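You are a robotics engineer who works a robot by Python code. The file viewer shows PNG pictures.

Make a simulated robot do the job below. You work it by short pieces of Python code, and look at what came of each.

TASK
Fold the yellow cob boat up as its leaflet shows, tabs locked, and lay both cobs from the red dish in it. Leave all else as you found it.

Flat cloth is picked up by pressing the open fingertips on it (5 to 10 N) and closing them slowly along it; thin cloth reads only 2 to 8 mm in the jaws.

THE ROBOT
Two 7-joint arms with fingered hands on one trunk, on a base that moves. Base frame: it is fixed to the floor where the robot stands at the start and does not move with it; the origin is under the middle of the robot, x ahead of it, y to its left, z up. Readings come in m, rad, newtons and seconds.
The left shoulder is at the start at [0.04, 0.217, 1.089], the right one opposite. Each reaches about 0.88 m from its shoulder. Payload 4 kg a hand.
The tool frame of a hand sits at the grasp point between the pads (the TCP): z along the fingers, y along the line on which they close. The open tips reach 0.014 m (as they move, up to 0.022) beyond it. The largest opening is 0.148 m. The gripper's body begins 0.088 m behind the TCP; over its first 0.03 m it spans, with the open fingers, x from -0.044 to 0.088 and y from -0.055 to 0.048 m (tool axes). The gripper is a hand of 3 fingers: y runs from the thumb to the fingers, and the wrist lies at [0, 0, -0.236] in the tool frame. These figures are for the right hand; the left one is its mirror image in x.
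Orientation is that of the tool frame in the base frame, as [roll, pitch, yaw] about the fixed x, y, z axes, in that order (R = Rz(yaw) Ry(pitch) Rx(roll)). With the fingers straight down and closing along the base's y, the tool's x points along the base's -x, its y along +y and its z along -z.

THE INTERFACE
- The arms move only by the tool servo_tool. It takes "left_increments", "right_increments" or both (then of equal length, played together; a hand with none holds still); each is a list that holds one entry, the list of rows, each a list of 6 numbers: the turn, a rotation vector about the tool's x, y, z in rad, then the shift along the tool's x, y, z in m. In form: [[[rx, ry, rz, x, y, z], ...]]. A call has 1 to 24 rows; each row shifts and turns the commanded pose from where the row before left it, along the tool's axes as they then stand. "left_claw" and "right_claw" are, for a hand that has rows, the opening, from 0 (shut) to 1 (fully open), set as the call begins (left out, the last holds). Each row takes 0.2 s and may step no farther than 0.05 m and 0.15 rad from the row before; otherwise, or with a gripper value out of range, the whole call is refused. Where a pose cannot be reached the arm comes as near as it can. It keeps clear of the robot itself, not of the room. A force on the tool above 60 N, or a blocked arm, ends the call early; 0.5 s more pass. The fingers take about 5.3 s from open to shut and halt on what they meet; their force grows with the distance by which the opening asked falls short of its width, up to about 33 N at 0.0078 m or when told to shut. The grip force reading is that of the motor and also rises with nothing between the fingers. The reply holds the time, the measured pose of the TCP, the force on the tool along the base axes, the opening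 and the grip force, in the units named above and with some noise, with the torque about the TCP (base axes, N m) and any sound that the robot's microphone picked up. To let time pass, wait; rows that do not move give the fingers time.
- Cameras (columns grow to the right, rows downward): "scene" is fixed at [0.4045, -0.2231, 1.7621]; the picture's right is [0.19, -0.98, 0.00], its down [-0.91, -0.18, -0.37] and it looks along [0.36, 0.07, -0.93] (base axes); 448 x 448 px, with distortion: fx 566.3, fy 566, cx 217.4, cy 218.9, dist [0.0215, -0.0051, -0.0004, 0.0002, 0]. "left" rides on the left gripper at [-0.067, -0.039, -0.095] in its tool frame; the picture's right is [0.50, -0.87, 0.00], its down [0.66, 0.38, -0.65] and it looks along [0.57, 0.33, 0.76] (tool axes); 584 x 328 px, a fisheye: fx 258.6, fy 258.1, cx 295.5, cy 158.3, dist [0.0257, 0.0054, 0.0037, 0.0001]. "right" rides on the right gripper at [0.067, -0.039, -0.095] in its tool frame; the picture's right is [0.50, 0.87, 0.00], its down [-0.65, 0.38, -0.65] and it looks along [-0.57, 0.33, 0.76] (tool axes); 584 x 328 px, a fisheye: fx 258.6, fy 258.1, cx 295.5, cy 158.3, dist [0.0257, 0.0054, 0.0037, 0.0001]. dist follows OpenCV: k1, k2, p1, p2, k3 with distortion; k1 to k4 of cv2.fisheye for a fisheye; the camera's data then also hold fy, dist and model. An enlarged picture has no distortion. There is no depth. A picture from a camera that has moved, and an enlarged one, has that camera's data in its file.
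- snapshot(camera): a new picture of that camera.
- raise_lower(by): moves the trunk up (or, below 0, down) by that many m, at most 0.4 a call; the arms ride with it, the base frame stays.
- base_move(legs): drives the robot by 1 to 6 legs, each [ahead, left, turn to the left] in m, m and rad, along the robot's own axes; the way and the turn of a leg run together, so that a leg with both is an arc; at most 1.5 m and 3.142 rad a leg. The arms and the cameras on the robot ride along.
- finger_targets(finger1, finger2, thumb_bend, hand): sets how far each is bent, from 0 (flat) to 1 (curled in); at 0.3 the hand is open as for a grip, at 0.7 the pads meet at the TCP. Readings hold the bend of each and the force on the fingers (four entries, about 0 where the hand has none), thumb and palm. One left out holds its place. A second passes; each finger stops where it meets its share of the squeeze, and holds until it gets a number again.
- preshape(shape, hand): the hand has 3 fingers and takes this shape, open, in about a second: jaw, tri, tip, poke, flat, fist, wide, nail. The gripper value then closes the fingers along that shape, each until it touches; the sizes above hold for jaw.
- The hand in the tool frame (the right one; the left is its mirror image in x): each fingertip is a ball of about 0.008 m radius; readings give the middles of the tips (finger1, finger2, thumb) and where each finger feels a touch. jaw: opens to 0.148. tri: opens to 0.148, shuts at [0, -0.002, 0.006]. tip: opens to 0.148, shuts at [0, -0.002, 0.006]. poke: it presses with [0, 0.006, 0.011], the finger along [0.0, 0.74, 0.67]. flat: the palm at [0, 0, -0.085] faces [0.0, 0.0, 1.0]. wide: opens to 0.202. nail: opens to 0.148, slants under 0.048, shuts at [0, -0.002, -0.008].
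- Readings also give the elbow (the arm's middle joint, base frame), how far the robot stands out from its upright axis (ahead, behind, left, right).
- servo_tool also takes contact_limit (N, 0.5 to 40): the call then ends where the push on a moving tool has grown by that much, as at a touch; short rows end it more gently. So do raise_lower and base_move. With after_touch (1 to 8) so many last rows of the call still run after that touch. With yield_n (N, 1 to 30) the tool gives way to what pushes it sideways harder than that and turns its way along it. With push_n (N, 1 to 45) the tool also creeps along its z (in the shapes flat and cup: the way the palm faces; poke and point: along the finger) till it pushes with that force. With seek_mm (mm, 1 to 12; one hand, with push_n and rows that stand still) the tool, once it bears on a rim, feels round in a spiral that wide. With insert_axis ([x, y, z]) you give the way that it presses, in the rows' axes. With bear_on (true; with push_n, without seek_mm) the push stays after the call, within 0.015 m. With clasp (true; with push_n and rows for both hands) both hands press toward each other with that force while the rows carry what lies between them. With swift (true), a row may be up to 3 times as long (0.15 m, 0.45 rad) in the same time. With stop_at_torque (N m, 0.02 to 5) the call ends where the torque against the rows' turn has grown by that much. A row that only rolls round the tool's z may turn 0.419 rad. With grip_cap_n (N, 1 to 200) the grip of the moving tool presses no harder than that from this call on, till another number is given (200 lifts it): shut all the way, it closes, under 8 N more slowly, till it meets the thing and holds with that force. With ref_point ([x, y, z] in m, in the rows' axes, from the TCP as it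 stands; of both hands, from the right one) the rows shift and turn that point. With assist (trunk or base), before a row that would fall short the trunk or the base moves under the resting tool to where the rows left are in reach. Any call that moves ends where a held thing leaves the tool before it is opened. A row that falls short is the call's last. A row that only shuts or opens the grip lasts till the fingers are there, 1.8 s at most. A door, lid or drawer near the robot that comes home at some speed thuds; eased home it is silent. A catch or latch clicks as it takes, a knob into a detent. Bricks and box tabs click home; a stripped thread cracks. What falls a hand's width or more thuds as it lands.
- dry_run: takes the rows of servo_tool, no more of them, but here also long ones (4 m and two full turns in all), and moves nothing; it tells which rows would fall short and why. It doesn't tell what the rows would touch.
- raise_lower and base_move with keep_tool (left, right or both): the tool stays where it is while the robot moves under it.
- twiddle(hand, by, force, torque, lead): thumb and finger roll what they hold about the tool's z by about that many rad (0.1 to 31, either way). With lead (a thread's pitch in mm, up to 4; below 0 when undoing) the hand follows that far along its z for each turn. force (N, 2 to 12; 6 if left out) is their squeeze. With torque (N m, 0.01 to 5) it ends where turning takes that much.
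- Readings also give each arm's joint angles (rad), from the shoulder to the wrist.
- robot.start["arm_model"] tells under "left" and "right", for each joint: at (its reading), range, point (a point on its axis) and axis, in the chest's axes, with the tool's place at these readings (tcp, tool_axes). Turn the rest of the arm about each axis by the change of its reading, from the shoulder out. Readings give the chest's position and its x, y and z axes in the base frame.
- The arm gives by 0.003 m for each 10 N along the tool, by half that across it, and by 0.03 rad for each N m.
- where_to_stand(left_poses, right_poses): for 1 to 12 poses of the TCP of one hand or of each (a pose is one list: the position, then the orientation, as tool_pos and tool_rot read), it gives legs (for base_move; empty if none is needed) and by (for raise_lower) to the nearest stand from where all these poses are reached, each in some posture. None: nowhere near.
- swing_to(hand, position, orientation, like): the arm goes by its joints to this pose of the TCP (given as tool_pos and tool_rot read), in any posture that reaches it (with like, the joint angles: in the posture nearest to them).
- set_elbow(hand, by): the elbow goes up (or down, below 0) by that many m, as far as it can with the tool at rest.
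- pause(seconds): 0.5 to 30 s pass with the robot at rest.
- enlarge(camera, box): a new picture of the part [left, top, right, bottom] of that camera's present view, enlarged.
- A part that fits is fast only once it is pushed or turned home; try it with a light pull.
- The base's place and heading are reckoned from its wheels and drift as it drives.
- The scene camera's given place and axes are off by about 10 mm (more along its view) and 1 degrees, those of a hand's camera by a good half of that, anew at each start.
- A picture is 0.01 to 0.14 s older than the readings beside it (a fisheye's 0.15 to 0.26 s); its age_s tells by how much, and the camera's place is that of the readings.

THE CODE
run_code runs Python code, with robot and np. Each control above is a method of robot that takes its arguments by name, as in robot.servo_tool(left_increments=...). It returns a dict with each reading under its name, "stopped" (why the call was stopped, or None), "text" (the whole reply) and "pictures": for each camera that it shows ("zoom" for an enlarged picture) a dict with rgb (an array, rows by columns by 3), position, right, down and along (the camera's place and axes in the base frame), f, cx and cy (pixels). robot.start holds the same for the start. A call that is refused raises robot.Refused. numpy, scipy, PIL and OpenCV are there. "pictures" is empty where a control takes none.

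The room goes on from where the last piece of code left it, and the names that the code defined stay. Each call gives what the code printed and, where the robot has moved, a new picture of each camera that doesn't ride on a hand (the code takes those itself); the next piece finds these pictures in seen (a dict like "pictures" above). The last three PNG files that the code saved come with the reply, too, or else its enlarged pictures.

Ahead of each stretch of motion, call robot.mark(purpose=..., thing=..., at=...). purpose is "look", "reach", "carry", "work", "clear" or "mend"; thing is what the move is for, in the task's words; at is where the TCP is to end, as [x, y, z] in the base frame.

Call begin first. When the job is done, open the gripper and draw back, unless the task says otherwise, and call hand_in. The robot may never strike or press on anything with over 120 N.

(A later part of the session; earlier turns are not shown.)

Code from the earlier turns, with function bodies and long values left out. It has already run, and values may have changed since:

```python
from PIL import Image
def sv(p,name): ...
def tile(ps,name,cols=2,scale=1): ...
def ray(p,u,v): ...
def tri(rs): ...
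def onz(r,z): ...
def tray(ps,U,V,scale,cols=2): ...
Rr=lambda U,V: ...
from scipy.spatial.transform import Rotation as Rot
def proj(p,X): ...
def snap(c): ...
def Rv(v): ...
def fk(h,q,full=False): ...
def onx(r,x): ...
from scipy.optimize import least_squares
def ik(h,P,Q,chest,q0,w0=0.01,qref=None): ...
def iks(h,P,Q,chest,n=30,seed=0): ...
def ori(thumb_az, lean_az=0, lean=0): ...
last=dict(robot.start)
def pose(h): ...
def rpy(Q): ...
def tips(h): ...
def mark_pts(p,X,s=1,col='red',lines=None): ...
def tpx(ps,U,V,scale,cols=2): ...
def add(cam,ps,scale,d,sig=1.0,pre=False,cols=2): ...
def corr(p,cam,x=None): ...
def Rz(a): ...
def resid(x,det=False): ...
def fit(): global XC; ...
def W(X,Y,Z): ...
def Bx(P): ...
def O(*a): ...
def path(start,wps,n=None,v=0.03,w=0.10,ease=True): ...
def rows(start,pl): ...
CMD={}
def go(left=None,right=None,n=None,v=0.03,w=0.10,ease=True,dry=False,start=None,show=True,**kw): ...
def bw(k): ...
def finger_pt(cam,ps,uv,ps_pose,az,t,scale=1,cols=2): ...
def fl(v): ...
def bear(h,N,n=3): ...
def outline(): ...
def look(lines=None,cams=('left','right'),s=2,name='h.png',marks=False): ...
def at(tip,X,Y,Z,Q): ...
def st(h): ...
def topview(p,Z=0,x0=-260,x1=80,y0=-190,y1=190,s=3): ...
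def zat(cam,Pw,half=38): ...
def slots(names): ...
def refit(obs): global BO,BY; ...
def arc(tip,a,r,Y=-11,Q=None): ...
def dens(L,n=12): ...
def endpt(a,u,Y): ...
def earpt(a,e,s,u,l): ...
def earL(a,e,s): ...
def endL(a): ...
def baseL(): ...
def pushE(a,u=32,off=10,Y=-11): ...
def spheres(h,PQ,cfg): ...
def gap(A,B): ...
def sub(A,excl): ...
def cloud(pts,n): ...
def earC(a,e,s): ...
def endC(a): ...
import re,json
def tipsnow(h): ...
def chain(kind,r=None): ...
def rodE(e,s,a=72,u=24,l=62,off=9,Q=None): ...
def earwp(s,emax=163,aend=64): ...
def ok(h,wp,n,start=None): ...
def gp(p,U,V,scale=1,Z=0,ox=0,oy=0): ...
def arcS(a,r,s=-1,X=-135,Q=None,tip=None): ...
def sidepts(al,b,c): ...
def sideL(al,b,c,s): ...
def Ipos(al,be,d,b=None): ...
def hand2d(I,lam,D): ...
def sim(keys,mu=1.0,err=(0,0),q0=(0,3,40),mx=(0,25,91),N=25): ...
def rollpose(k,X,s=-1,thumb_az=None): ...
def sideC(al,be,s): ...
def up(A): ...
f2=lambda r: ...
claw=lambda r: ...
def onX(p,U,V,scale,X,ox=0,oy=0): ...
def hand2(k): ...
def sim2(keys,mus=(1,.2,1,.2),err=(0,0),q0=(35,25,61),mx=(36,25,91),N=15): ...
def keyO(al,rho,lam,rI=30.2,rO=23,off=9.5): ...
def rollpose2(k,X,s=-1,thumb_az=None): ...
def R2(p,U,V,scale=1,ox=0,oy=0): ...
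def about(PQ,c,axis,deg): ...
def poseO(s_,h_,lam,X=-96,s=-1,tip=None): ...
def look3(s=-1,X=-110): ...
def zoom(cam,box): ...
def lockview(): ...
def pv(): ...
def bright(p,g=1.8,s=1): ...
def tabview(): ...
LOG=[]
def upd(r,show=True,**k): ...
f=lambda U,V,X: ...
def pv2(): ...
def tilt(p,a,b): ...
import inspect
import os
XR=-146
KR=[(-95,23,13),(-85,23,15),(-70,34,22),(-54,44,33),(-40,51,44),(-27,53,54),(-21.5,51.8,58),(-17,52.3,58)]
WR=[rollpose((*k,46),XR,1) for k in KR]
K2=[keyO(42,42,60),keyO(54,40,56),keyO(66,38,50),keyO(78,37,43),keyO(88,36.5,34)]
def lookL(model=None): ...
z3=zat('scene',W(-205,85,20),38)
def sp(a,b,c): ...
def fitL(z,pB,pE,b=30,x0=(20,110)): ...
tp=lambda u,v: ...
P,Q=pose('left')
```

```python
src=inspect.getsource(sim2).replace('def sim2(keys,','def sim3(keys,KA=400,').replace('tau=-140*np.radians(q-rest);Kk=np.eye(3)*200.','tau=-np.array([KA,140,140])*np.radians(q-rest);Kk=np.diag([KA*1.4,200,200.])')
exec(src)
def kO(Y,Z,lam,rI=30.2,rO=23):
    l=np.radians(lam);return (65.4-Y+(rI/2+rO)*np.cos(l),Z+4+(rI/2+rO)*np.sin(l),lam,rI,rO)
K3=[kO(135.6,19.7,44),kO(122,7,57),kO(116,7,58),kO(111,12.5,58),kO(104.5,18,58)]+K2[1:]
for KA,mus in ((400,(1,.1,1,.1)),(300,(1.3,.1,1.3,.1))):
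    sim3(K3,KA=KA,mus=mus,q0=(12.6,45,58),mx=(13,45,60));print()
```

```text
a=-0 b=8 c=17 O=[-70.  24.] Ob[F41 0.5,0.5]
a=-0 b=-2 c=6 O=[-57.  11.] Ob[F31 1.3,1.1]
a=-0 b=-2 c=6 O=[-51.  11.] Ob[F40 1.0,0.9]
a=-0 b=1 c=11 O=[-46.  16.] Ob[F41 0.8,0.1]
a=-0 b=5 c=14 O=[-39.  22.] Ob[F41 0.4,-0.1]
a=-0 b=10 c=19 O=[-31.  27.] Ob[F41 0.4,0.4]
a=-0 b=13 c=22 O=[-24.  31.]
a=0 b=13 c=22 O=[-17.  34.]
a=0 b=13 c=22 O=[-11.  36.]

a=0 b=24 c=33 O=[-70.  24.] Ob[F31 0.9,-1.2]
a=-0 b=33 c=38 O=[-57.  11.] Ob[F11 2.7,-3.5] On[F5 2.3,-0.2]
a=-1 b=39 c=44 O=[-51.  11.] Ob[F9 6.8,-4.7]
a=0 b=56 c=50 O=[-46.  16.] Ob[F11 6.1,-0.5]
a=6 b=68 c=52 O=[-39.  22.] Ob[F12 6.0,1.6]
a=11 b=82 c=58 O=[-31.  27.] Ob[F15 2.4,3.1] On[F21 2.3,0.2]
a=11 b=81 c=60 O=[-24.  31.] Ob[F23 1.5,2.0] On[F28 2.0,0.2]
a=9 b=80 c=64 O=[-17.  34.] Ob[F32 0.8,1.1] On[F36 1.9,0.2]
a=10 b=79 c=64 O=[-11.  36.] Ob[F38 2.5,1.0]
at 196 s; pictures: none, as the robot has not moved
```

```python
exec(src.replace('dq=np.linalg.solve(Kk,tau);','dq=np.linalg.solve(Kk,tau);dq*=min(1,0.012/max(abs(dq).max(),1e-9));'))
for KA,mus in ((500,(1,.1,1,.1)),(350,(1.3,.1,1.3,.1))):
    sim3(K3,KA=KA,mus=mus,q0=(12.6,45,55),mx=(13,45,60));print()
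```

```text
a=9 b=47 c=51 O=[-70.  24.] In[F37 1.9,0.2]
a=6 b=57 c=56 O=[-57.  11.] In[F38 2.2,0.0]
a=8 b=64 c=54 O=[-51.  11.] Ib[F34 0.2,0.1] In[F39 1.9,-0.0] Ob[S6 1.8,-0.8] On[S2 2.2,-0.2]
a=18 b=63 c=50 O=[-46.  16.] Ib[F33 0.4,-0.2] In[F40 1.4,-0.1] Ob[S5 4.6,-3.1] On[W39 3.5,-0.4]
a=28 b=61 c=48 O=[-39.  22.] Ib[F34 0.6,0.1] In[F41 1.0,-0.1] Ob[S3 8.3,-5.2] On[W36 4.8,-0.5]
a=24 b=62 c=51 O=[-31.  27.] Ib[F41 1.0,1.0] Ob[F7 10.1,1.7]
a=10 b=64 c=55 O=[-24.  31.] Ob[F25 10.1,0.1]
a=9 b=65 c=58 O=[-17.  34.] Ob[F31 10.7,-1.0]
a=10 b=65 c=58 O=[-11.  36.] Ob[F35 9.8,-0.7]

a=12 b=45 c=51 O=[-70.  24.] In[F36 2.0,0.1]
a=9 b=56 c=55 O=[-57.  11.] In[F36 2.3,0.0]
a=12 b=61 c=56 O=[-51.  11.] Ib[F31 0.4,0.5] In[F37 1.9,-0.1] Ob[S5 0.7,-0.7] On[W42 0.6,-0.1]
a=20 b=60 c=52 O=[-46.  16.] Ib[F32 0.5,0.1] In[F38 1.5,-0.1] Ob[S3 3.8,-2.3] On[W39 1.7,-0.2]
a=31 b=55 c=51 O=[-39.  22.] Ib[F31 0.9,0.4] In[F39 1.1,-0.1] Ob[S1 7.0,-4.9] On[W36 2.6,-0.3]
a=47 b=49 c=48 O=[-31.  27.] Ib[F27 1.4,-1.8] In[F35 0.8,-0.1] Ob[W41 5.0,-6.5] On[W32 0.9,-0.1]
a=59 b=48 c=47 O=[-24.  31.] Ib[F27 1.6,-2.1] In[F35 0.5,-0.1] Ob[W39 5.3,-6.9] On[W31 2.1,-0.2]
a=70 b=46 c=45 O=[-17.  34.] Ib[F27 1.6,-2.1] In[F35 0.4,-0.0] Ob[W38 5.5,-7.1] On[W30 3.1,-0.3]
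a=80 b=46 c=45 O=[-11.  36.] Ib[F27 1.7,-2.0] In[F35 0.4,-0.0] Ob[W38 5.8,-7.6] On[W30 3.5,-0.4]
at 196 s; pictures: none, as the robot has not moved
```

```python
K3=[kO(135.6,19.7,44),kO(123,7,55),kO(117,7,57),kO(113,15,58),kO(108,23,60),kO(101.5,28,60),keyO(60,44,56),keyO(72,41,49),keyO(82,39,41),keyO(88,37.5,34)]
for KA,mus,err in ((500,(1,.1,1,.1),(0,0)),(350,(1.3,.1,1.3,.1),(0,0)),(400,(1,.1,1,.1),(-2,0)),(400,(1,.1,1,.1),(2,2))):
    sim3(K3,KA=KA,mus=mus,q0=(12.6,45,55),mx=(13,45,60),err=err);print()
```

```text
a=9 b=47 c=51 O=[-70.  24.] In[F37 1.9,0.2]
a=6 b=58 c=56 O=[-58.  11.] In[F37 2.3,-0.1]
a=8 b=63 c=56 O=[-52.  11.] Ib[F34 0.1,0.1] In[F39 2.0,-0.0] Ob[S6 0.8,-0.3] On[S2 1.2,-0.1]
a=18 b=61 c=48 O=[-48.  19.] In[F40 1.6,-0.2] Ob[S6 2.5,0.2] On[S3 3.7,-0.3]
a=31 b=55 c=40 O=[-43.  27.] In[F40 1.1,-0.1] Ob[S6 3.1,-0.2] On[S2 4.8,-0.5]
a=43 b=47 c=39 O=[-36.  32.] In[F39 1.1,-0.1] Ob[S3 3.9,-2.9] On[W40 4.9,-0.5]
a=49 b=47 c=41 O=[-30.  33.] Ib[F32 0.4,0.1] In[F39 0.9,-0.1] Ob[S1 7.0,-5.5] On[W37 5.6,-0.6]
a=33 b=62 c=46 O=[-22.  36.] Ob[F12 10.2,2.0]
a=21 b=60 c=54 O=[-15.  37.] Ob[F26 10.3,-0.8]
a=20 b=62 c=57 O=[-11.  37.] Ob[F31 10.1,-0.5]

a=12 b=45 c=51 O=[-70.  24.] In[F36 2.0,0.1]
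a=8 b=57 c=56 O=[-58.  11.] In[F35 2.3,-0.0]
a=11 b=60 c=56 O=[-52.  11.] Ib[F31 0.3,0.5] In[F37 2.0,0.0]
a=22 b=56 c=50 O=[-48.  19.] Ib[F32 0.2,-0.1] In[F38 1.7,-0.2] Ob[S5 1.4,0.3] On[S0 2.1,-0.2]
a=35 b=48 c=44 O=[-43.  27.] In[F37 1.4,-0.1] Ob[S4 1.2,-0.4] On[W41 2.2,-0.2]
a=46 b=43 c=40 O=[-36.  32.] Ib[F31 0.0,-0.0] In[F37 1.1,-0.1] Ob[S2 2.5,-1.6] On[W40 2.9,-0.3]
a=52 b=44 c=42 O=[-30.  33.] Ib[F30 0.5,-0.2] In[F37 0.9,-0.1] Ob[W42 5.4,-4.3] On[W37 3.6,-0.4]
a=67 b=41 c=40 O=[-22.  36.] Ib[F27 0.8,-1.0] In[F34 0.7,-0.1] Ob[W42 4.1,-5.4] On[W34 2.1,-0.2]
a=76 b=42 c=41 O=[-15.  37.] Ib[F26 1.1,-1.2] In[F34 0.5,-0.1] Ob[W40 4.6,-6.0] On[W33 2.8,-0.3]
a=81 b=45 c=43 O=[-11.  37.] Ib[F26 1.5,-1.1] In[F35 0.4,-0.0] Ob[W39 5.1,-6.6] On[W31 2.9,-0.3]

a=11 b=46 c=51 O=[-70.  24.] In[F36 2.0,0.2]
a=7 b=55 c=55 O=[-60.  11.] In[F35 2.3,-0.1]
a=9 b=59 c=56 O=[-54.  11.] Ib[F32 0.1,0.1] In[F37 2.2,0.2]
a=16 b=58 c=50 O=[-50.  19.] In[F41 1.7,-0.1] Ob[S6 0.9,0.1] On[S4 2.5,-0.2]
a=29 b=52 c=41 O=[-45.  27.] Ib[F36 1.4,-0.4] In[F41 0.2,0.0] Ob[S6 2.1,0.2] On[S4 3.9,-0.4]
a=40 b=49 c=38 O=[-38.  32.] In[F40 1.0,-0.1] Ob[S5 3.3,-2.4] On[S2 5.2,-0.5]
a=48 b=45 c=42 O=[-32.  33.] Ib[F32 0.3,0.0] In[F38 1.0,-0.1] Ob[S2 5.2,-5.0] On[W38 4.5,-0.5]
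a=62 b=43 c=42 O=[-24.  36.] Ib[F28 0.7,-0.7] In[F36 0.8,-0.1] Ob[W42 5.4,-5.4] On[W35 2.9,-0.3]
a=73 b=43 c=42 O=[-17.  37.] Ib[F27 1.1,-0.9] In[F35 0.6,-0.1] Ob[W41 5.0,-5.0] On[W33 2.6,-0.3]
a=78 b=46 c=45 O=[-13.  37.] Ib[F27 1.5,-0.8] In[F35 0.5,-0.0] Ob[W39 5.4,-5.4] On[W31 2.8,-0.3]

a=11 b=46 c=51 O=[-70.  24.] In[F36 2.0,0.2]
a=9 b=58 c=56 O=[-56.  13.] In[F37 2.2,0.2]
a=11 b=64 c=53 O=[-50.  13.] Ib[F34 0.2,0.1] In[F39 1.8,-0.1] Ob[S6 2.3,-1.1] On[S2 2.8,-0.3]
a=22 b=60 c=46 O=[-46.  21.] Ib[F34 0.0,-0.0] In[F40 1.4,-0.1] Ob[S6 3.4,-1.2] On[S2 4.5,-0.4]
a=36 b=52 c=39 O=[-41.  29.] In[F39 1.1,-0.1] Ob[S5 3.1,-1.6] On[S2 4.8,-0.5]
a=48 b=44 c=37 O=[-34.  34.] In[F38 1.0,-0.1] Ob[S3 3.4,-3.4] On[W40 4.4,-0.4]
a=54 b=43 c=39 O=[-28.  35.] Ib[F31 0.3,-0.1] In[F38 0.8,-0.1] Ob[S1 6.0,-5.8] On[W37 5.1,-0.5]
a=70 b=40 c=36 O=[-20.  38.] Ib[F28 0.5,-0.5] In[F35 0.7,-0.1] Ob[W42 4.6,-4.6] On[W35 3.1,-0.3]
a=79 b=41 c=37 O=[-13.  39.] Ib[F27 0.7,-0.6] In[F34 0.5,-0.1] Ob[W41 4.7,-4.7] On[W34 3.3,-0.3]
a=84 b=43 c=39 O=[-9. 39.] Ib[F27 1.0,-0.6] In[F35 0.4,-0.0] Ob[W40 5.1,-5.1] On[W33 3.5,-0.3]
at 196 s; pictures: none, as the robot has not moved
```

```python
K4=[(*k,30.2,30.2) for k in KR[4:]]+[(-17,52.3,58,30.2,23)]+K2[1:]
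for KA,mus,err in ((400,(1,.1,1,.1),(0,0)),(350,(1.3,.1,1.3,.1),(0,0)),(350,(1.3,.1,1.3,.1),(0,-2))):
    sim3(K4,KA=KA,mus=mus,q0=(12.6,45,55),mx=(13,45,60),err=err);print()
print(len(LOG),[l for l in LOG[0].split('\n') if 'clock' in l])
fs=sorted(os.listdir('pics'));print(len(fs),fs[:5],fs[-5:])
```

```text
a=11 b=48 c=52 O=[-73.  20.] In[F38 1.9,0.2]
a=16 b=55 c=53 O=[-54.  16.] Ib[F39 1.9,1.2]
a=17 b=61 c=52 O=[-46.  13.] Ib[F39 1.9,1.9] Ob[S2 4.5,-3.3] On[W38 0.4,-0.0]
a=20 b=61 c=55 O=[-41.  14.] Ib[F40 2.0,2.0] Ob[S0 8.8,-5.5] On[W34 0.9,-0.1]
a=25 b=60 c=53 O=[-37.  20.] Ib[F36 2.1,-2.1] Ob[S3 9.8,-5.9] On[W33 6.0,-0.6]
a=17 b=60 c=51 O=[-31.  27.] Ob[F11 10.0,2.3]
a=6 b=64 c=58 O=[-24.  31.] Ob[F27 10.0,-0.0]
a=6 b=60 c=55 O=[-17.  34.] Ob[F32 10.2,-0.3]
a=8 b=53 c=48 O=[-11.  36.] Ob[F36 9.2,-0.4]

a=12 b=48 c=52 O=[-73.  20.] In[F37 2.0,0.2]
a=16 b=54 c=53 O=[-54.  16.] Ib[F39 2.0,0.9]
a=17 b=61 c=52 O=[-46.  13.] Ib[F38 1.9,2.1] Ob[S2 4.4,-3.7] On[W38 0.3,-0.0]
a=24 b=58 c=55 O=[-41.  14.] Ib[F36 2.3,-0.9] Ob[W42 5.4,-7.0]
a=34 b=54 c=54 O=[-37.  20.] Ib[F28 1.6,-2.1] In[F36 1.0,-0.1] Ob[W42 5.5,-7.1]
a=47 b=49 c=48 O=[-31.  27.] Ib[F27 1.4,-1.9] In[F35 0.8,-0.1] Ob[W41 5.0,-6.5] On[W32 0.9,-0.1]
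a=59 b=48 c=47 O=[-24.  31.] Ib[F27 1.6,-2.1] In[F35 0.5,-0.1] Ob[W39 5.3,-6.9] On[W31 2.1,-0.2]
a=70 b=46 c=45 O=[-17.  34.] Ib[F27 1.6,-2.1] In[F35 0.4,-0.0] Ob[W38 5.5,-7.1] On[W30 3.1,-0.3]
a=80 b=46 c=45 O=[-11.  36.] Ib[F27 1.7,-2.0] In[F35 0.4,-0.0] Ob[W38 5.8,-7.6] On[W30 3.5,-0.4]

a=12 b=48 c=52 O=[-73.  20.] In[F37 2.0,0.2]
a=14 b=56 c=54 O=[-54.  14.] Ib[F38 2.1,0.7]
a=16 b=62 c=54 O=[-46.  11.] Ib[F38 2.0,2.2] Ob[S1 4.5,-3.6]
a=24 b=59 c=56 O=[-41.  12.] Ib[F35 2.5,-0.8] In[F41 0.2,0.0] Ob[W42 3.7,-4.8]
a=32 b=56 c=56 O=[-37.  18.] Ib[F28 1.8,-2.4] In[F37 0.9,-0.1] Ob[W41 5.5,-5.6]
a=45 b=52 c=50 O=[-31.  25.] Ib[F28 1.7,-2.2] In[F36 0.7,-0.1] Ob[W40 5.5,-6.9] On[W31 1.0,-0.1]
a=56 b=50 c=49 O=[-24.  29.] Ib[F27 2.0,-2.5] In[F36 0.4,-0.0] Ob[W38 5.9,-7.6] On[W29 2.3,-0.2]
a=68 b=48 c=47 O=[-17.  32.] Ib[F27 2.0,-2.7] In[F36 0.3,-0.0] Ob[W36 6.2,-8.1] On[W28 3.5,-0.3]
a=78 b=48 c=47 O=[-11.  34.] Ib[F27 2.1,-2.6] In[F36 0.2,-0.0] Ob[W36 6.6,-8.5] On[W28 4.0,-0.4]

26 ['clock: 146.1']
864 ['000_left.json', '000_left.png', '000_right.json', '000_right.png', '000_scene.json'] ['534_right.png', '535_scene.json', '535_scene.png', '536_zoom.json', '536_zoom.png']
at 196 s; pictures: none, as the robot has not moved
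```

```python
import json
L=[]
for f in fs:
    if f.endswith('_right.json'):
        d=json.load(open('pics/'+f))
        if not L: print(d.keys())
        L.append((f,np.round(d['position'],3).tolist()))
print([x for x in L if x[1][2]<0.90])
```

```text
dict_keys(['position', 'right', 'down', 'along', 'f', 'cx', 'cy', 'fy', 'dist', 'model', 'age_s'])
[('243_right.json', [0.656, -0.501, 0.86]), ('353_right.json', [0.616, -0.4, 0.895]), ('360_right.json', [0.616, -0.4, 0.895]), ('367_right.json', [0.616, -0.4, 0.895]), ('403_right.json', [0.616, -0.399, 0.894]), ('408_right.json', [0.616, -0.399, 0.894])]
at 196 s; pictures: none, as the robot has not moved
```

```python
sel=[f for f in fs if f.endswith('.png') and 228<=int(f[:3])<=256];print(sel)
ims=[np.array(Image.open('pics/'+f).convert('RGB').resize((330,330) if 'left' not in f and 'right' not in f else (330,185))) for f in sel if 'zoom' in f or 'right' in f]
print([f for f in sel if 'zoom' in f or 'right' in f])
tile(ims,'a.png',cols=5)
```

```text
['228_right.png', '229_left.png', '230_scene.png', '231_zoom.png', '232_zoom.png', '233_zoom.png', '234_zoom.png', '235_right.png', '236_left.png', '238_scene.png', '240_scene.png', '243_right.png', '244_left.png', '245_zoom.png', '246_scene.png', '249_zoom.png', '250_zoom.png', '251_right.png', '252_left.png', '253_zoom.png', '254_scene.png', '255_left.png', '256_zoom.png']
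['228_right.png', '231_zoom.png', '232_zoom.png', '233_zoom.png', '234_zoom.png', '235_right.png', '243_right.png', '245_zoom.png', '249_zoom.png', '250_zoom.png', '251_right.png', '253_zoom.png', '256_zoom.png']
at 196 s; pictures: a.png
```

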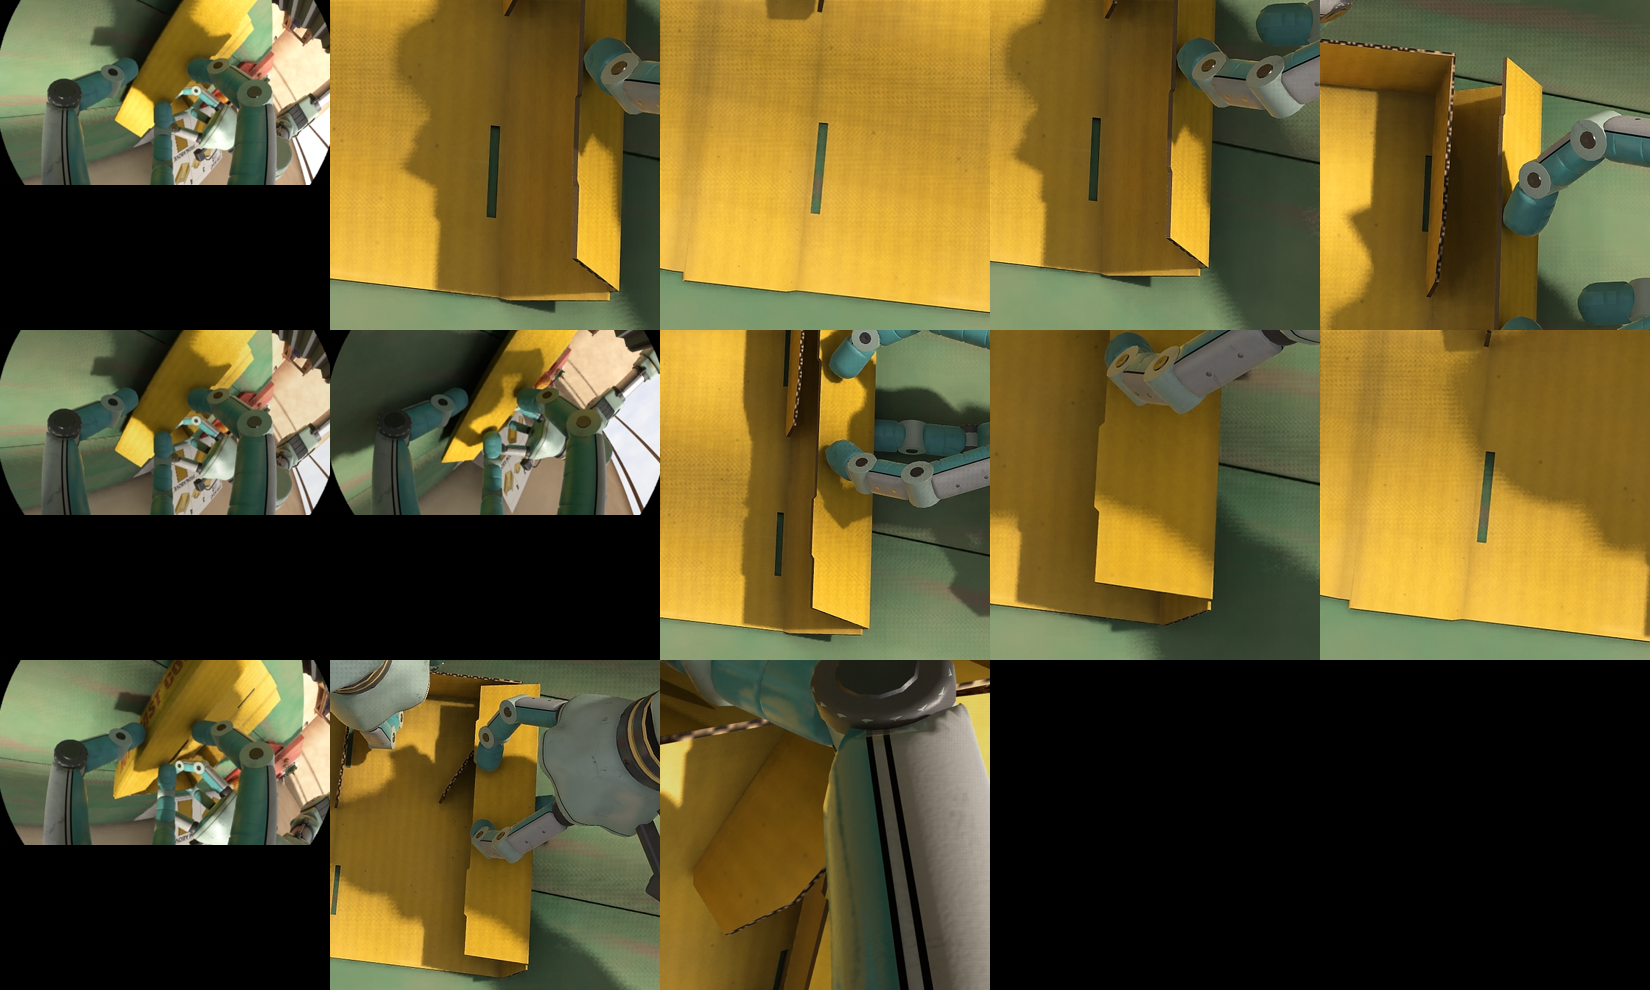

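```python
def load(n,cam):
    f=[x for x in os.listdir('pics') if x.startswith('%03d_'%n) and x.endswith('.json')][0]
    d=json.load(open('pics/'+f));d={k:(np.array(v) if isinstance(v,list) else v) for k,v in d.items()};d['rgb']=np.array(Image.open('pics/'+f[:-5]+'.png').convert('RGB'));return corr(d,cam)
a_=load(233,'scene');b_=load(245,'scene')
e1=zat('right',W(-80,62,5),35);e2=zat('scene',W(-60,66,10),38)
tile([mark_pts(a_,None,1.3),mark_pts(b_,None,1.3),mark_pts(e1,None,1.0),mark_pts(e2,None,1.3)],'a.png',cols=2)
for n in (228,235,243):
    d=json.load(open('pics/%03d_right.json'%n));C=np.array([d['right'],d['down'],d['along']]).T
    Ct=np.array([[0.50,0.866,0],[-0.655,0.378,-0.654],[-0.567,0.327,0.756]]).T
    Q=C@np.linalg.inv(Ct);P=np.array(d['position'])-Q@[0.067,-0.039,-0.095]
    print(n,np.degrees(np.arccos(-Q[2,2])),Bx(P+Q@[0,0.0151,0.006]),Bx(P+Q@[0,-0.0302,0.006]))
```

```text
228 37.892148024154885 [-104.8436  -90.9857   65.2898] [-100.1673 -126.4192   37.4465]
235 37.892148024154885 [-104.8436  -90.9857   65.2898] [-100.1673 -126.4192   37.4465]
243 58.11700259263156 [-96.3553 -83.2148  48.2809] [ -93.5242 -106.9652    9.8071]
at 196 s; pictures: a.png
```

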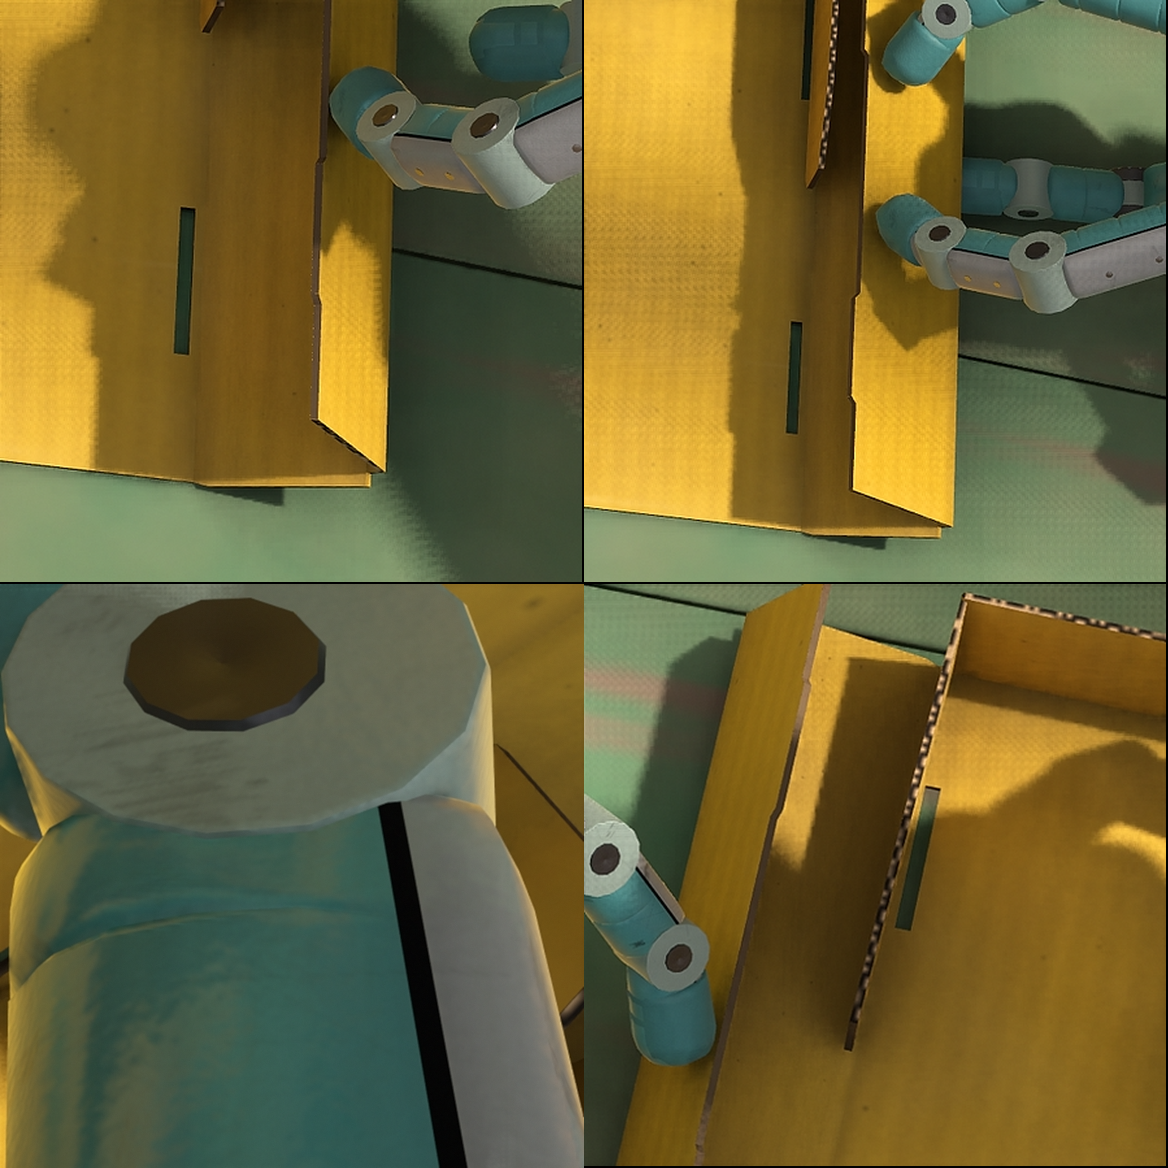

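```python
upd(robot.pause(seconds=0.6),False);st('left');st('right')
print([l for l in last['text'].split('\n') if 'mean' in l])
e1=zoom('right',[470,170,530,230]);e2=zoom('right',[375,235,435,295])
tile([mark_pts(e1,None,1.1),mark_pts(e2,None,1.1)],'a.png',cols=2)
```

```text
left tips(box mm) [[-173.5, 107.0, 47.7], [-121.1, 106.4, 46.6], [-146.5, 140.8, 14.6]] F [1.5, 1.8, -0.6] T [0.04, -0.01, 0.04] ff [0.0, 1.8, 0.0, 0.0, 0.0, 0.0] ['left_touch: [-, [0.0227, 0.0188, 0.0154], -]']
right tips(box mm) [[-87.0, -30.2, 7.7], [-33.6, -28.7, 7.8], [-59.7, -76.1, 8.7]] F [-1.3, -2.5, 18.8] T [0.3, 0.12, 0.08] ff [12.8, 7.2, 0.0, 0.0, 0.0, 0.0] ['right_touch: [[0.0241, 0.0175, 0.0154], [-0.0243, 0.018, 0.0153], -]']
['left_mean force: [-0.12, 1.95, 0.05]', 'right_mean force: [-1.2, -2.47, 20.79]']
at 197 s; pictures: scene, a.png
```

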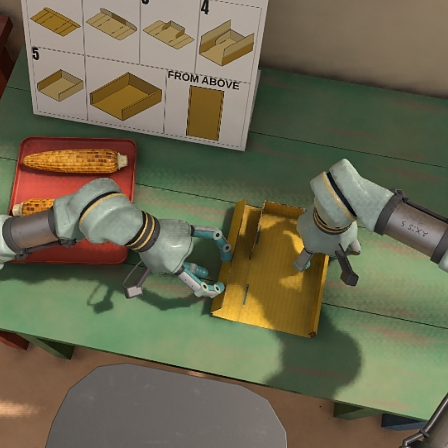

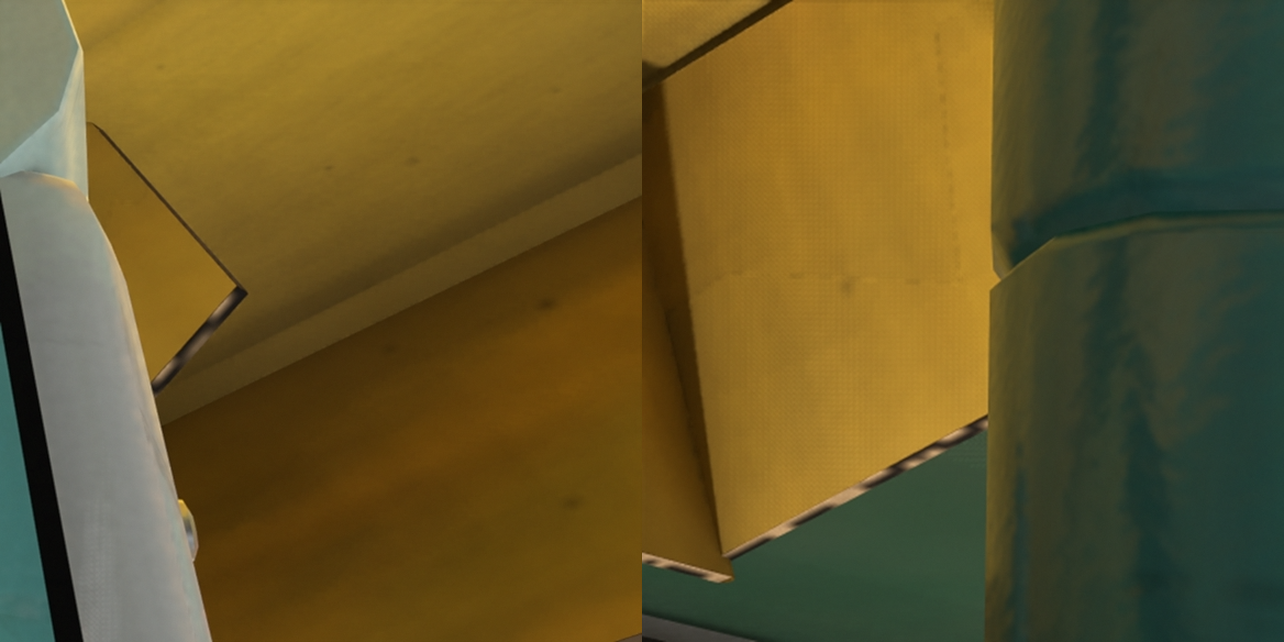

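```python
def PO(Y,Z,lam,r=23.5,X=None): return at(np.array([0,-r/1000,0.006]),XR if X is None else X,Y,Z,O(90,90,lam))
robot.mark(purpose='work',thing='raise the left side wall of the yellow cob boat',at=fl(PO(74.7,34,25)[0]))
go(left=[PO(125,10,52),PO(117,7.3,55)],n=6,start=CMD,left_claw=claw(23.5),show=False);st('left');print(last['stopped'])
ps=lookL((13,45,70))
```

```text
left tips(box mm) [[-170.9, 97.8, 37.0], [-124.3, 97.6, 37.2], [-147.1, 120.0, 7.5]] F [-0.1, 4.9, 1.0] T [0.07, -0.02, -0.01] ff [0.1, 1.5, 0.0, 0.0, 3.4, 0.0] ['left_touch: [-, [0.0255, 0.0089, 0.0159], [-0.0004, -0.0239, 0.0129]]']
None
at 199 s; pictures: scene, a.png, h.png
```

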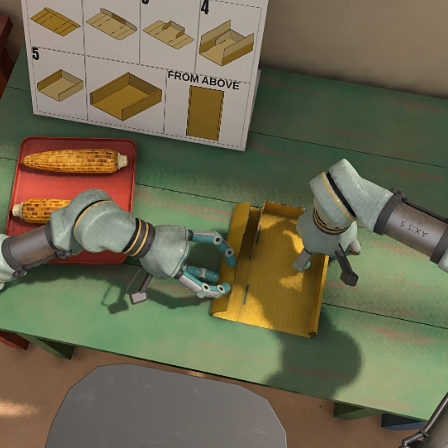

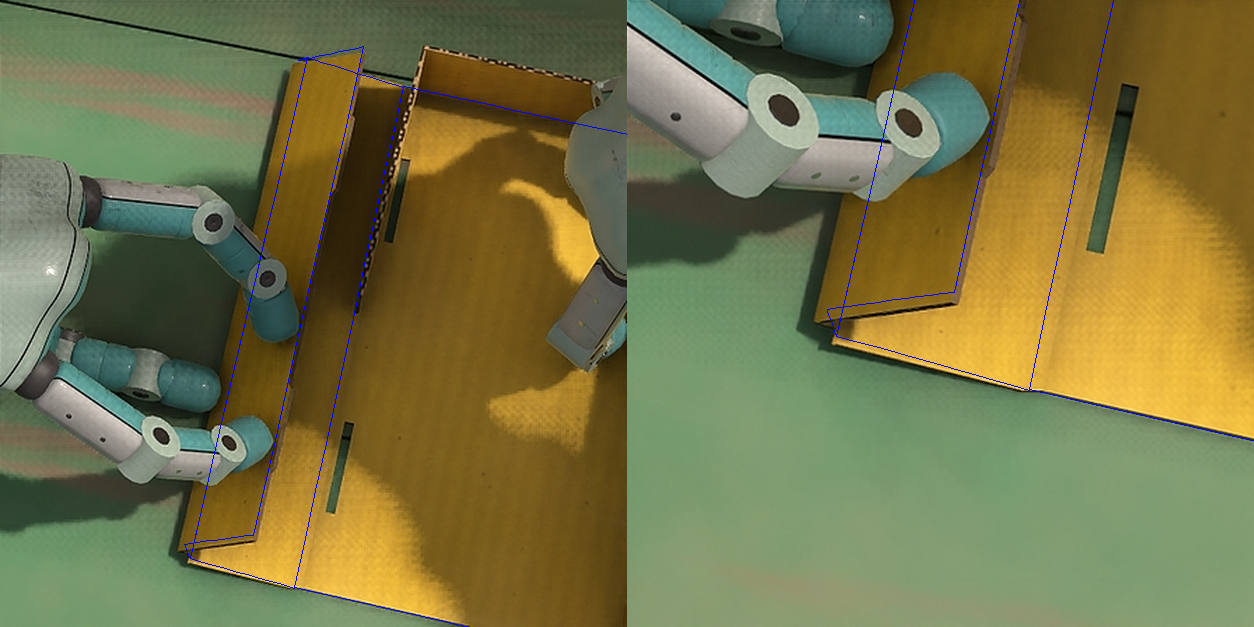

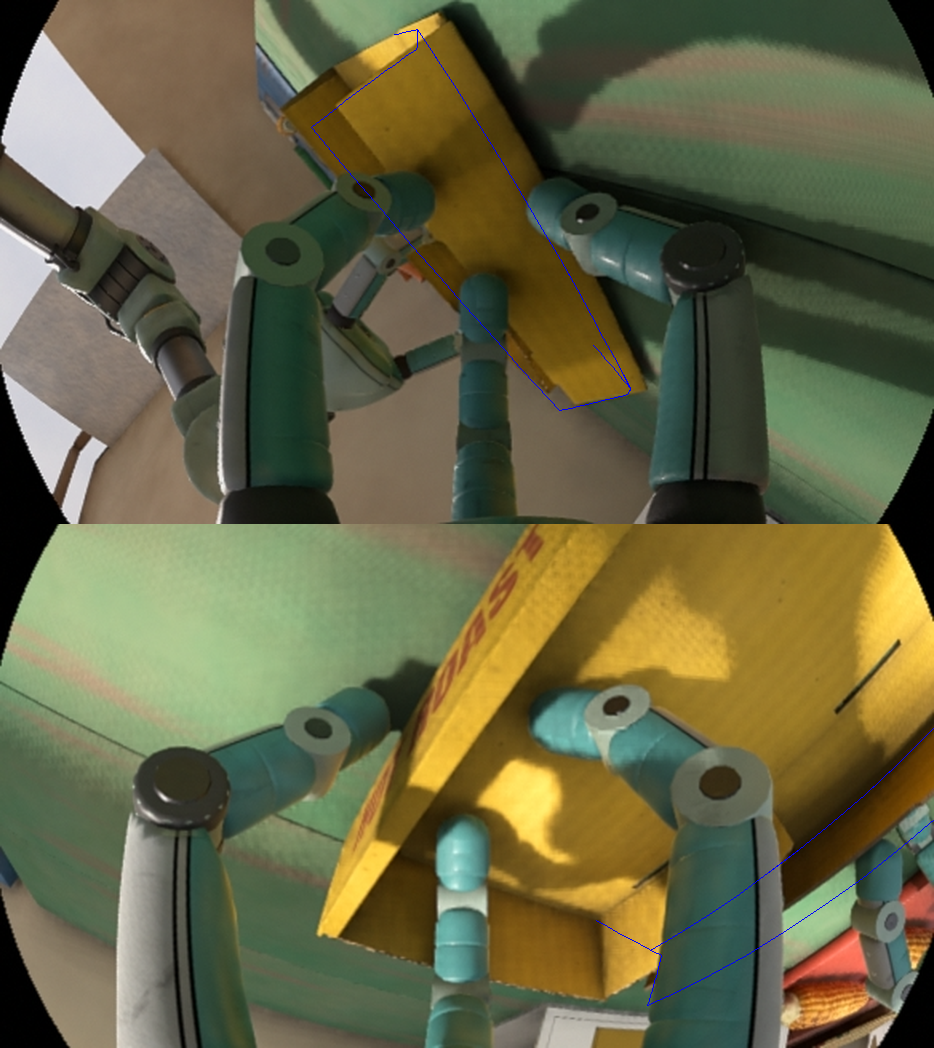

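```python
print(last['left_fingertips'],last['left_bend'],last['left_grip_width'],last['left_finger_force'])
z3=zat('scene',W(-205,85,20),38)
p=fitL(z3,tp(833,343),tp(957,304),b=55)
P,Q=pose('left');print(Bx(P+Q@np.array([0,-0.0239,0.0129])),Bx(P),Bx(CMD['left'][0]))
z2=zat('left',W(-148,113,5),30);z4=zat('left',W(-209,108,5),30)
tile([mark_pts(z2,None,1.1),mark_pts(z4,None,1.1)],'a.png')
print([l for l in last['text'].split('\n') if not re.match(r'(left|right)_',l)])
```

```text
[[-0.0236, 0.0128, 0.0071], [0.023, 0.0131, 0.0072], [0.0002, -0.0241, 0.0059]] [0.6, 0.59, 0.61] 0.0323 0.0
wall,flap [  1.  129.3] res [-1.3  0.5  0.2 -0.5]
[[63.0, -1.0], [107.2, -0.2], [109.6, 3.4], [82.9, 35.9]]
[-147.2894  114.1028    3.6211] [-147.2872  110.9792   30.6   ] [-146.      108.4359   29.9915]
['clock: 199.0', "left joints allow a turn about the tool's z of: [5.411, -1.396]", 'trunk travel left (down, up): [-0.25, 0.256]', 'robot x, y, heading: [0.262, -0.1657, -0.006]', 'stands out: [0.561, 0.276, 0.479, 0.479]', 'chest position: [0.2634, -0.1668, 1.0797]', 'chest axes: [[1.0, -0.0041, -0.0023], [0.0041, 1.0, -0.0007], [0.0023, 0.0007, 1.0]]']
at 199 s; pictures: a.png
```

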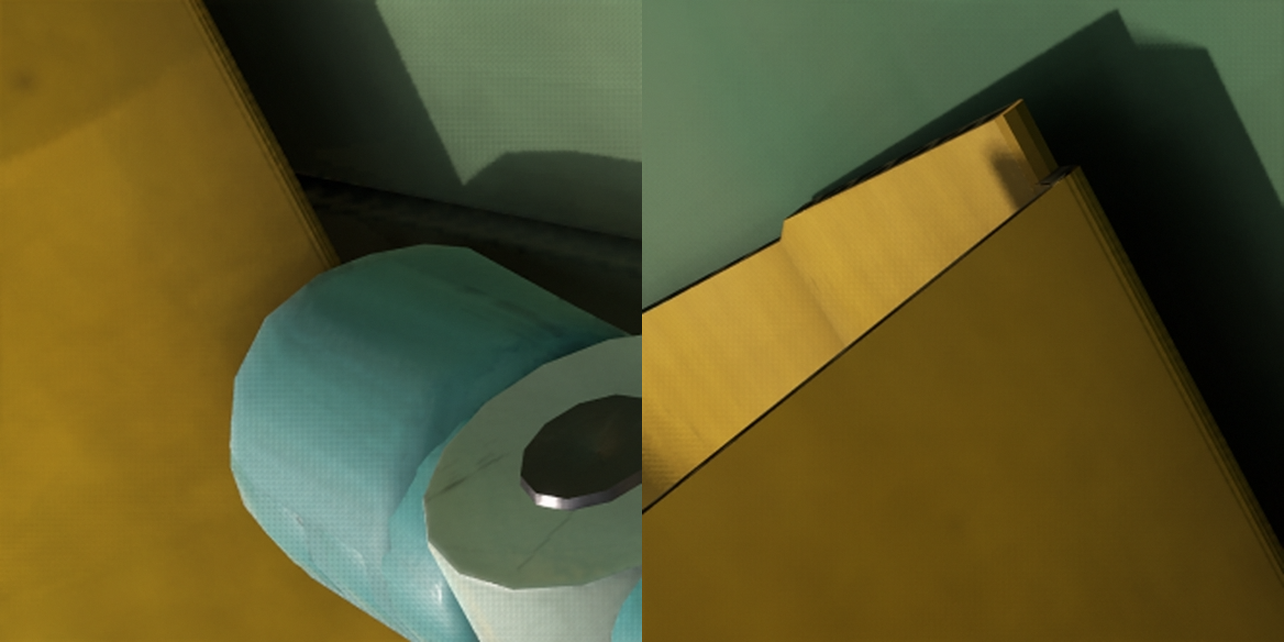

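```python
go(left=[PO(121.5,6.8,54),PO(121.5,4.0,52)],n=3,start=CMD,show=False);st('left')
go(left=[PO(116,4.0,52)],n=2,start=CMD,show=False);st('left');print(last['left_fingertips'])
z2=zat('left',W(-148,113,5),30);z4=zat('left',W(-209,108,5),30)
tile([mark_pts(z2,None,1.1),mark_pts(z4,None,1.1)],'a.png')
```

```text
left tips(box mm) [[-167.2, 100.2, 31.3], [-127.5, 100.9, 31.9], [-146.4, 122.2, 2.9]] F [-0.9, 0.9, 1.9] T [-0.01, -0.01, 0.02] ff [0.7, 1.2, 0.1, 0.1, 0.1, 0.1] ['left_touch: [[-0.0191, 0.0128, 0.0153], [0.0189, 0.0097, 0.0149], -]']
left tips(box mm) [[-166.6, 98.0, 32.1], [-127.4, 99.2, 32.0], [-147.3, 119.8, 4.1]] F [-1.1, 5.7, 3.7] T [0.15, 0.02, -0.01] ff [1.5, 0.5, 0.0, 0.1, 5.1, 0.0] ['left_touch: [[-0.0215, 0.0061, 0.0146], [0.0205, 0.0067, 0.0147], [0.0011, -0.0246, 0.0131]]']
[[-0.0192, 0.0114, 0.0059], [0.02, 0.0107, 0.005], [0.0002, -0.0241, 0.0059]]
at 202 s; pictures: scene, a.png
```

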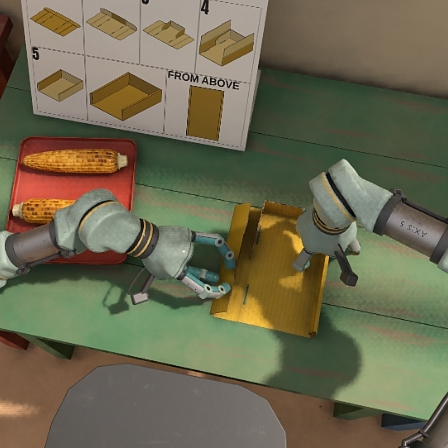

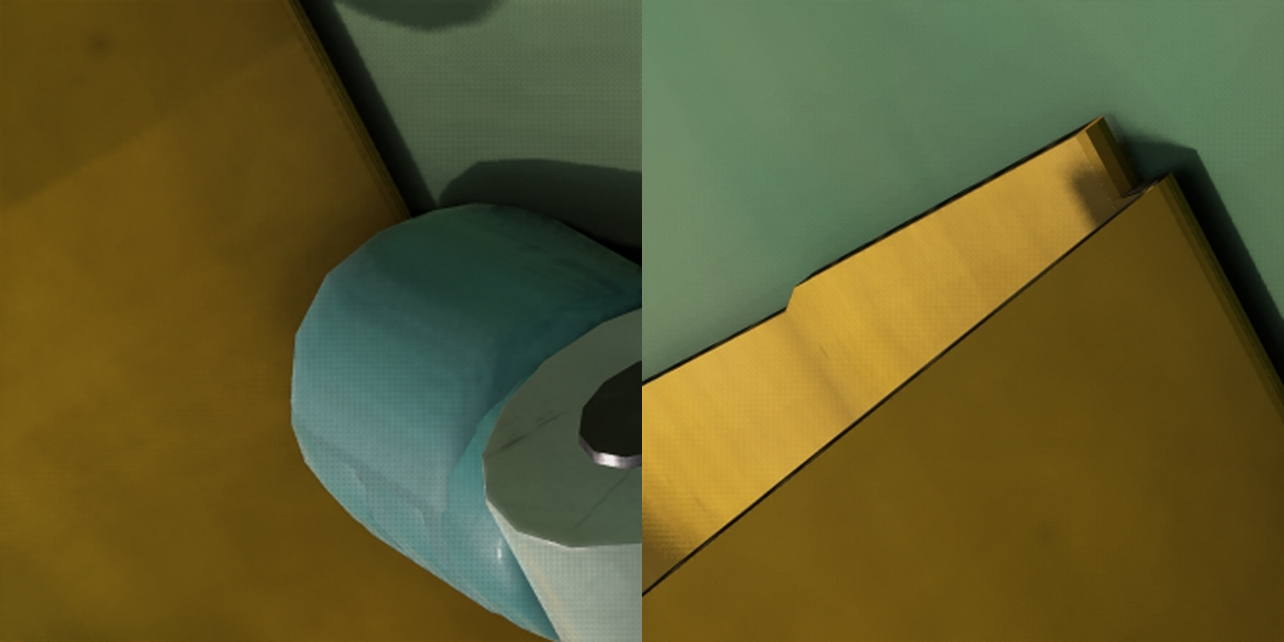

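```python
go(left=[PO(121.5,3.5,49),PO(121.5,0.3,45)],n=3,start=CMD,show=False);st('left')
go(left=[PO(115.5,0.6,45)],n=2,start=CMD,show=False);st('left');print(last['left_fingertips'])
z2=zat('left',W(-148,113,5),30);z4=zat('left',W(-209,108,5),30)
tile([mark_pts(z2,None,1.1),mark_pts(z4,None,1.1)],'a.png')
```

```text
left tips(box mm) [[-167.1, 97.4, 26.8], [-126.4, 96.9, 27.7], [-146.0, 121.1, 3.9]] F [-0.7, 0.9, 3.8] T [-0.01, -0.01, 0.04] ff [0.0, 2.1, 0.0, 0.1, 2.2, 0.1] ['left_touch: [-, [0.0222, 0.0071, 0.0152], [0.0, -0.0258, 0.0098]]']
left tips(box mm) [[-166.2, 92.8, 28.3], [-125.0, 94.7, 27.9], [-146.2, 118.2, 3.8]] F [-0.6, 5.5, 6.5] T [0.2, -0.02, -0.02] ff [1.2, 0.6, 0.0, 0.0, 7.2, 0.1] ['left_touch: [[-0.0206, 0.0058, 0.0152], [0.0216, 0.0065, 0.0148], [0.0006, -0.0258, 0.0117]]']
[[-0.02, 0.0116, 0.0058], [0.0212, 0.0101, 0.0048], [0.0001, -0.0236, 0.005]]
at 204 s; pictures: scene, a.png
```

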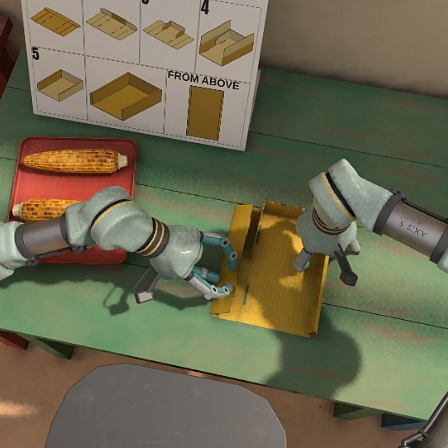

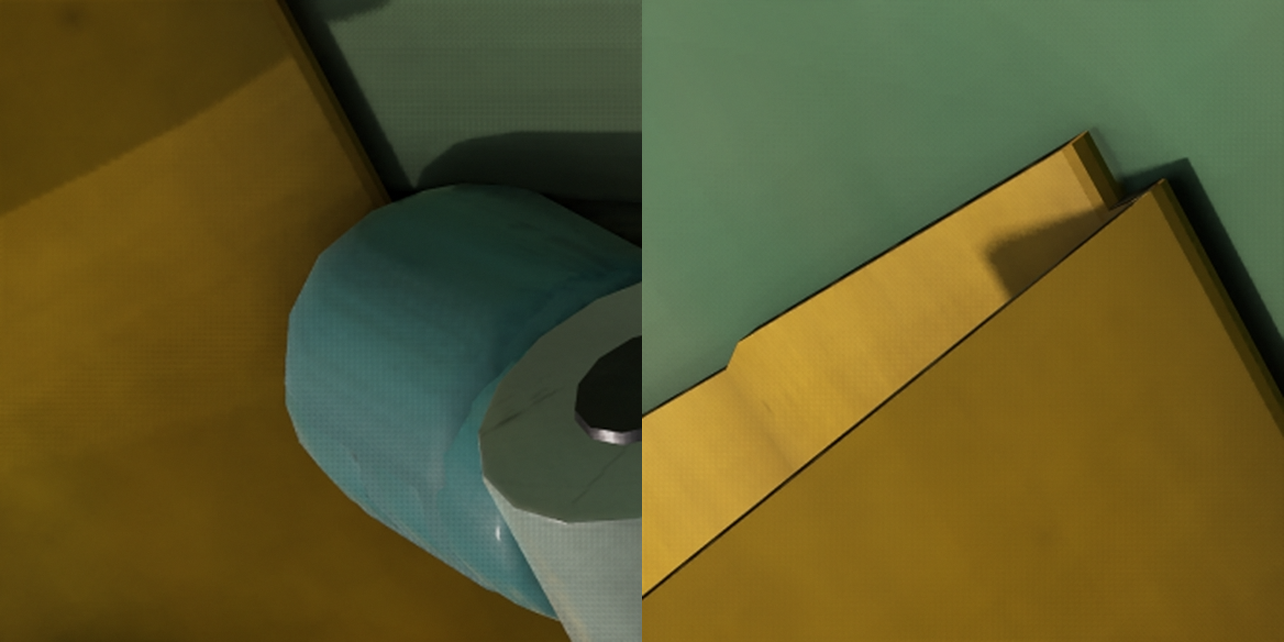

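```python
go(left=[PO(112,2.5,45),PO(111,7,46),PO(110,13,48)],n=6,start=CMD,show=False);st('left');st('right');print(last['left_fingertips'])
z2=zat('left',W(-148,111,10),30);z4=zat('left',W(-209,100,10),40)
tile([mark_pts(z2,None,1.1),mark_pts(z4,None,1.1)],'a.png')
```

```text
left tips(box mm) [[-162.9, 95.1, 36.6], [-136.8, 94.7, 36.8], [-148.8, 113.8, 13.2]] F [-1.9, 5.9, 0.8] T [0.13, 0.04, 0.06] ff [0.0, 1.5, 0.0, 0.0, 7.5, 0.0] ['left_touch: [-, [0.0119, 0.0042, 0.0109], [0.0009, -0.023, 0.0141]]']
right tips(box mm) [[-84.4, -29.7, 7.3], [-31.6, -31.2, 7.5], [-58.1, -76.1, 8.7]] F [0.7, -4.0, 20.5] T [0.33, 0.14, 0.02] ff [13.1, 7.2, 0.0, 0.0, 0.1, 0.0] ['right_touch: [[0.024, 0.018, 0.0151], [-0.0237, 0.0184, 0.0151], -]']
[[-0.0135, 0.0067, 0.0031], [0.0126, 0.0073, 0.0031], [0.0008, -0.0231, 0.0048]]
at 206 s; pictures: scene, a.png
```

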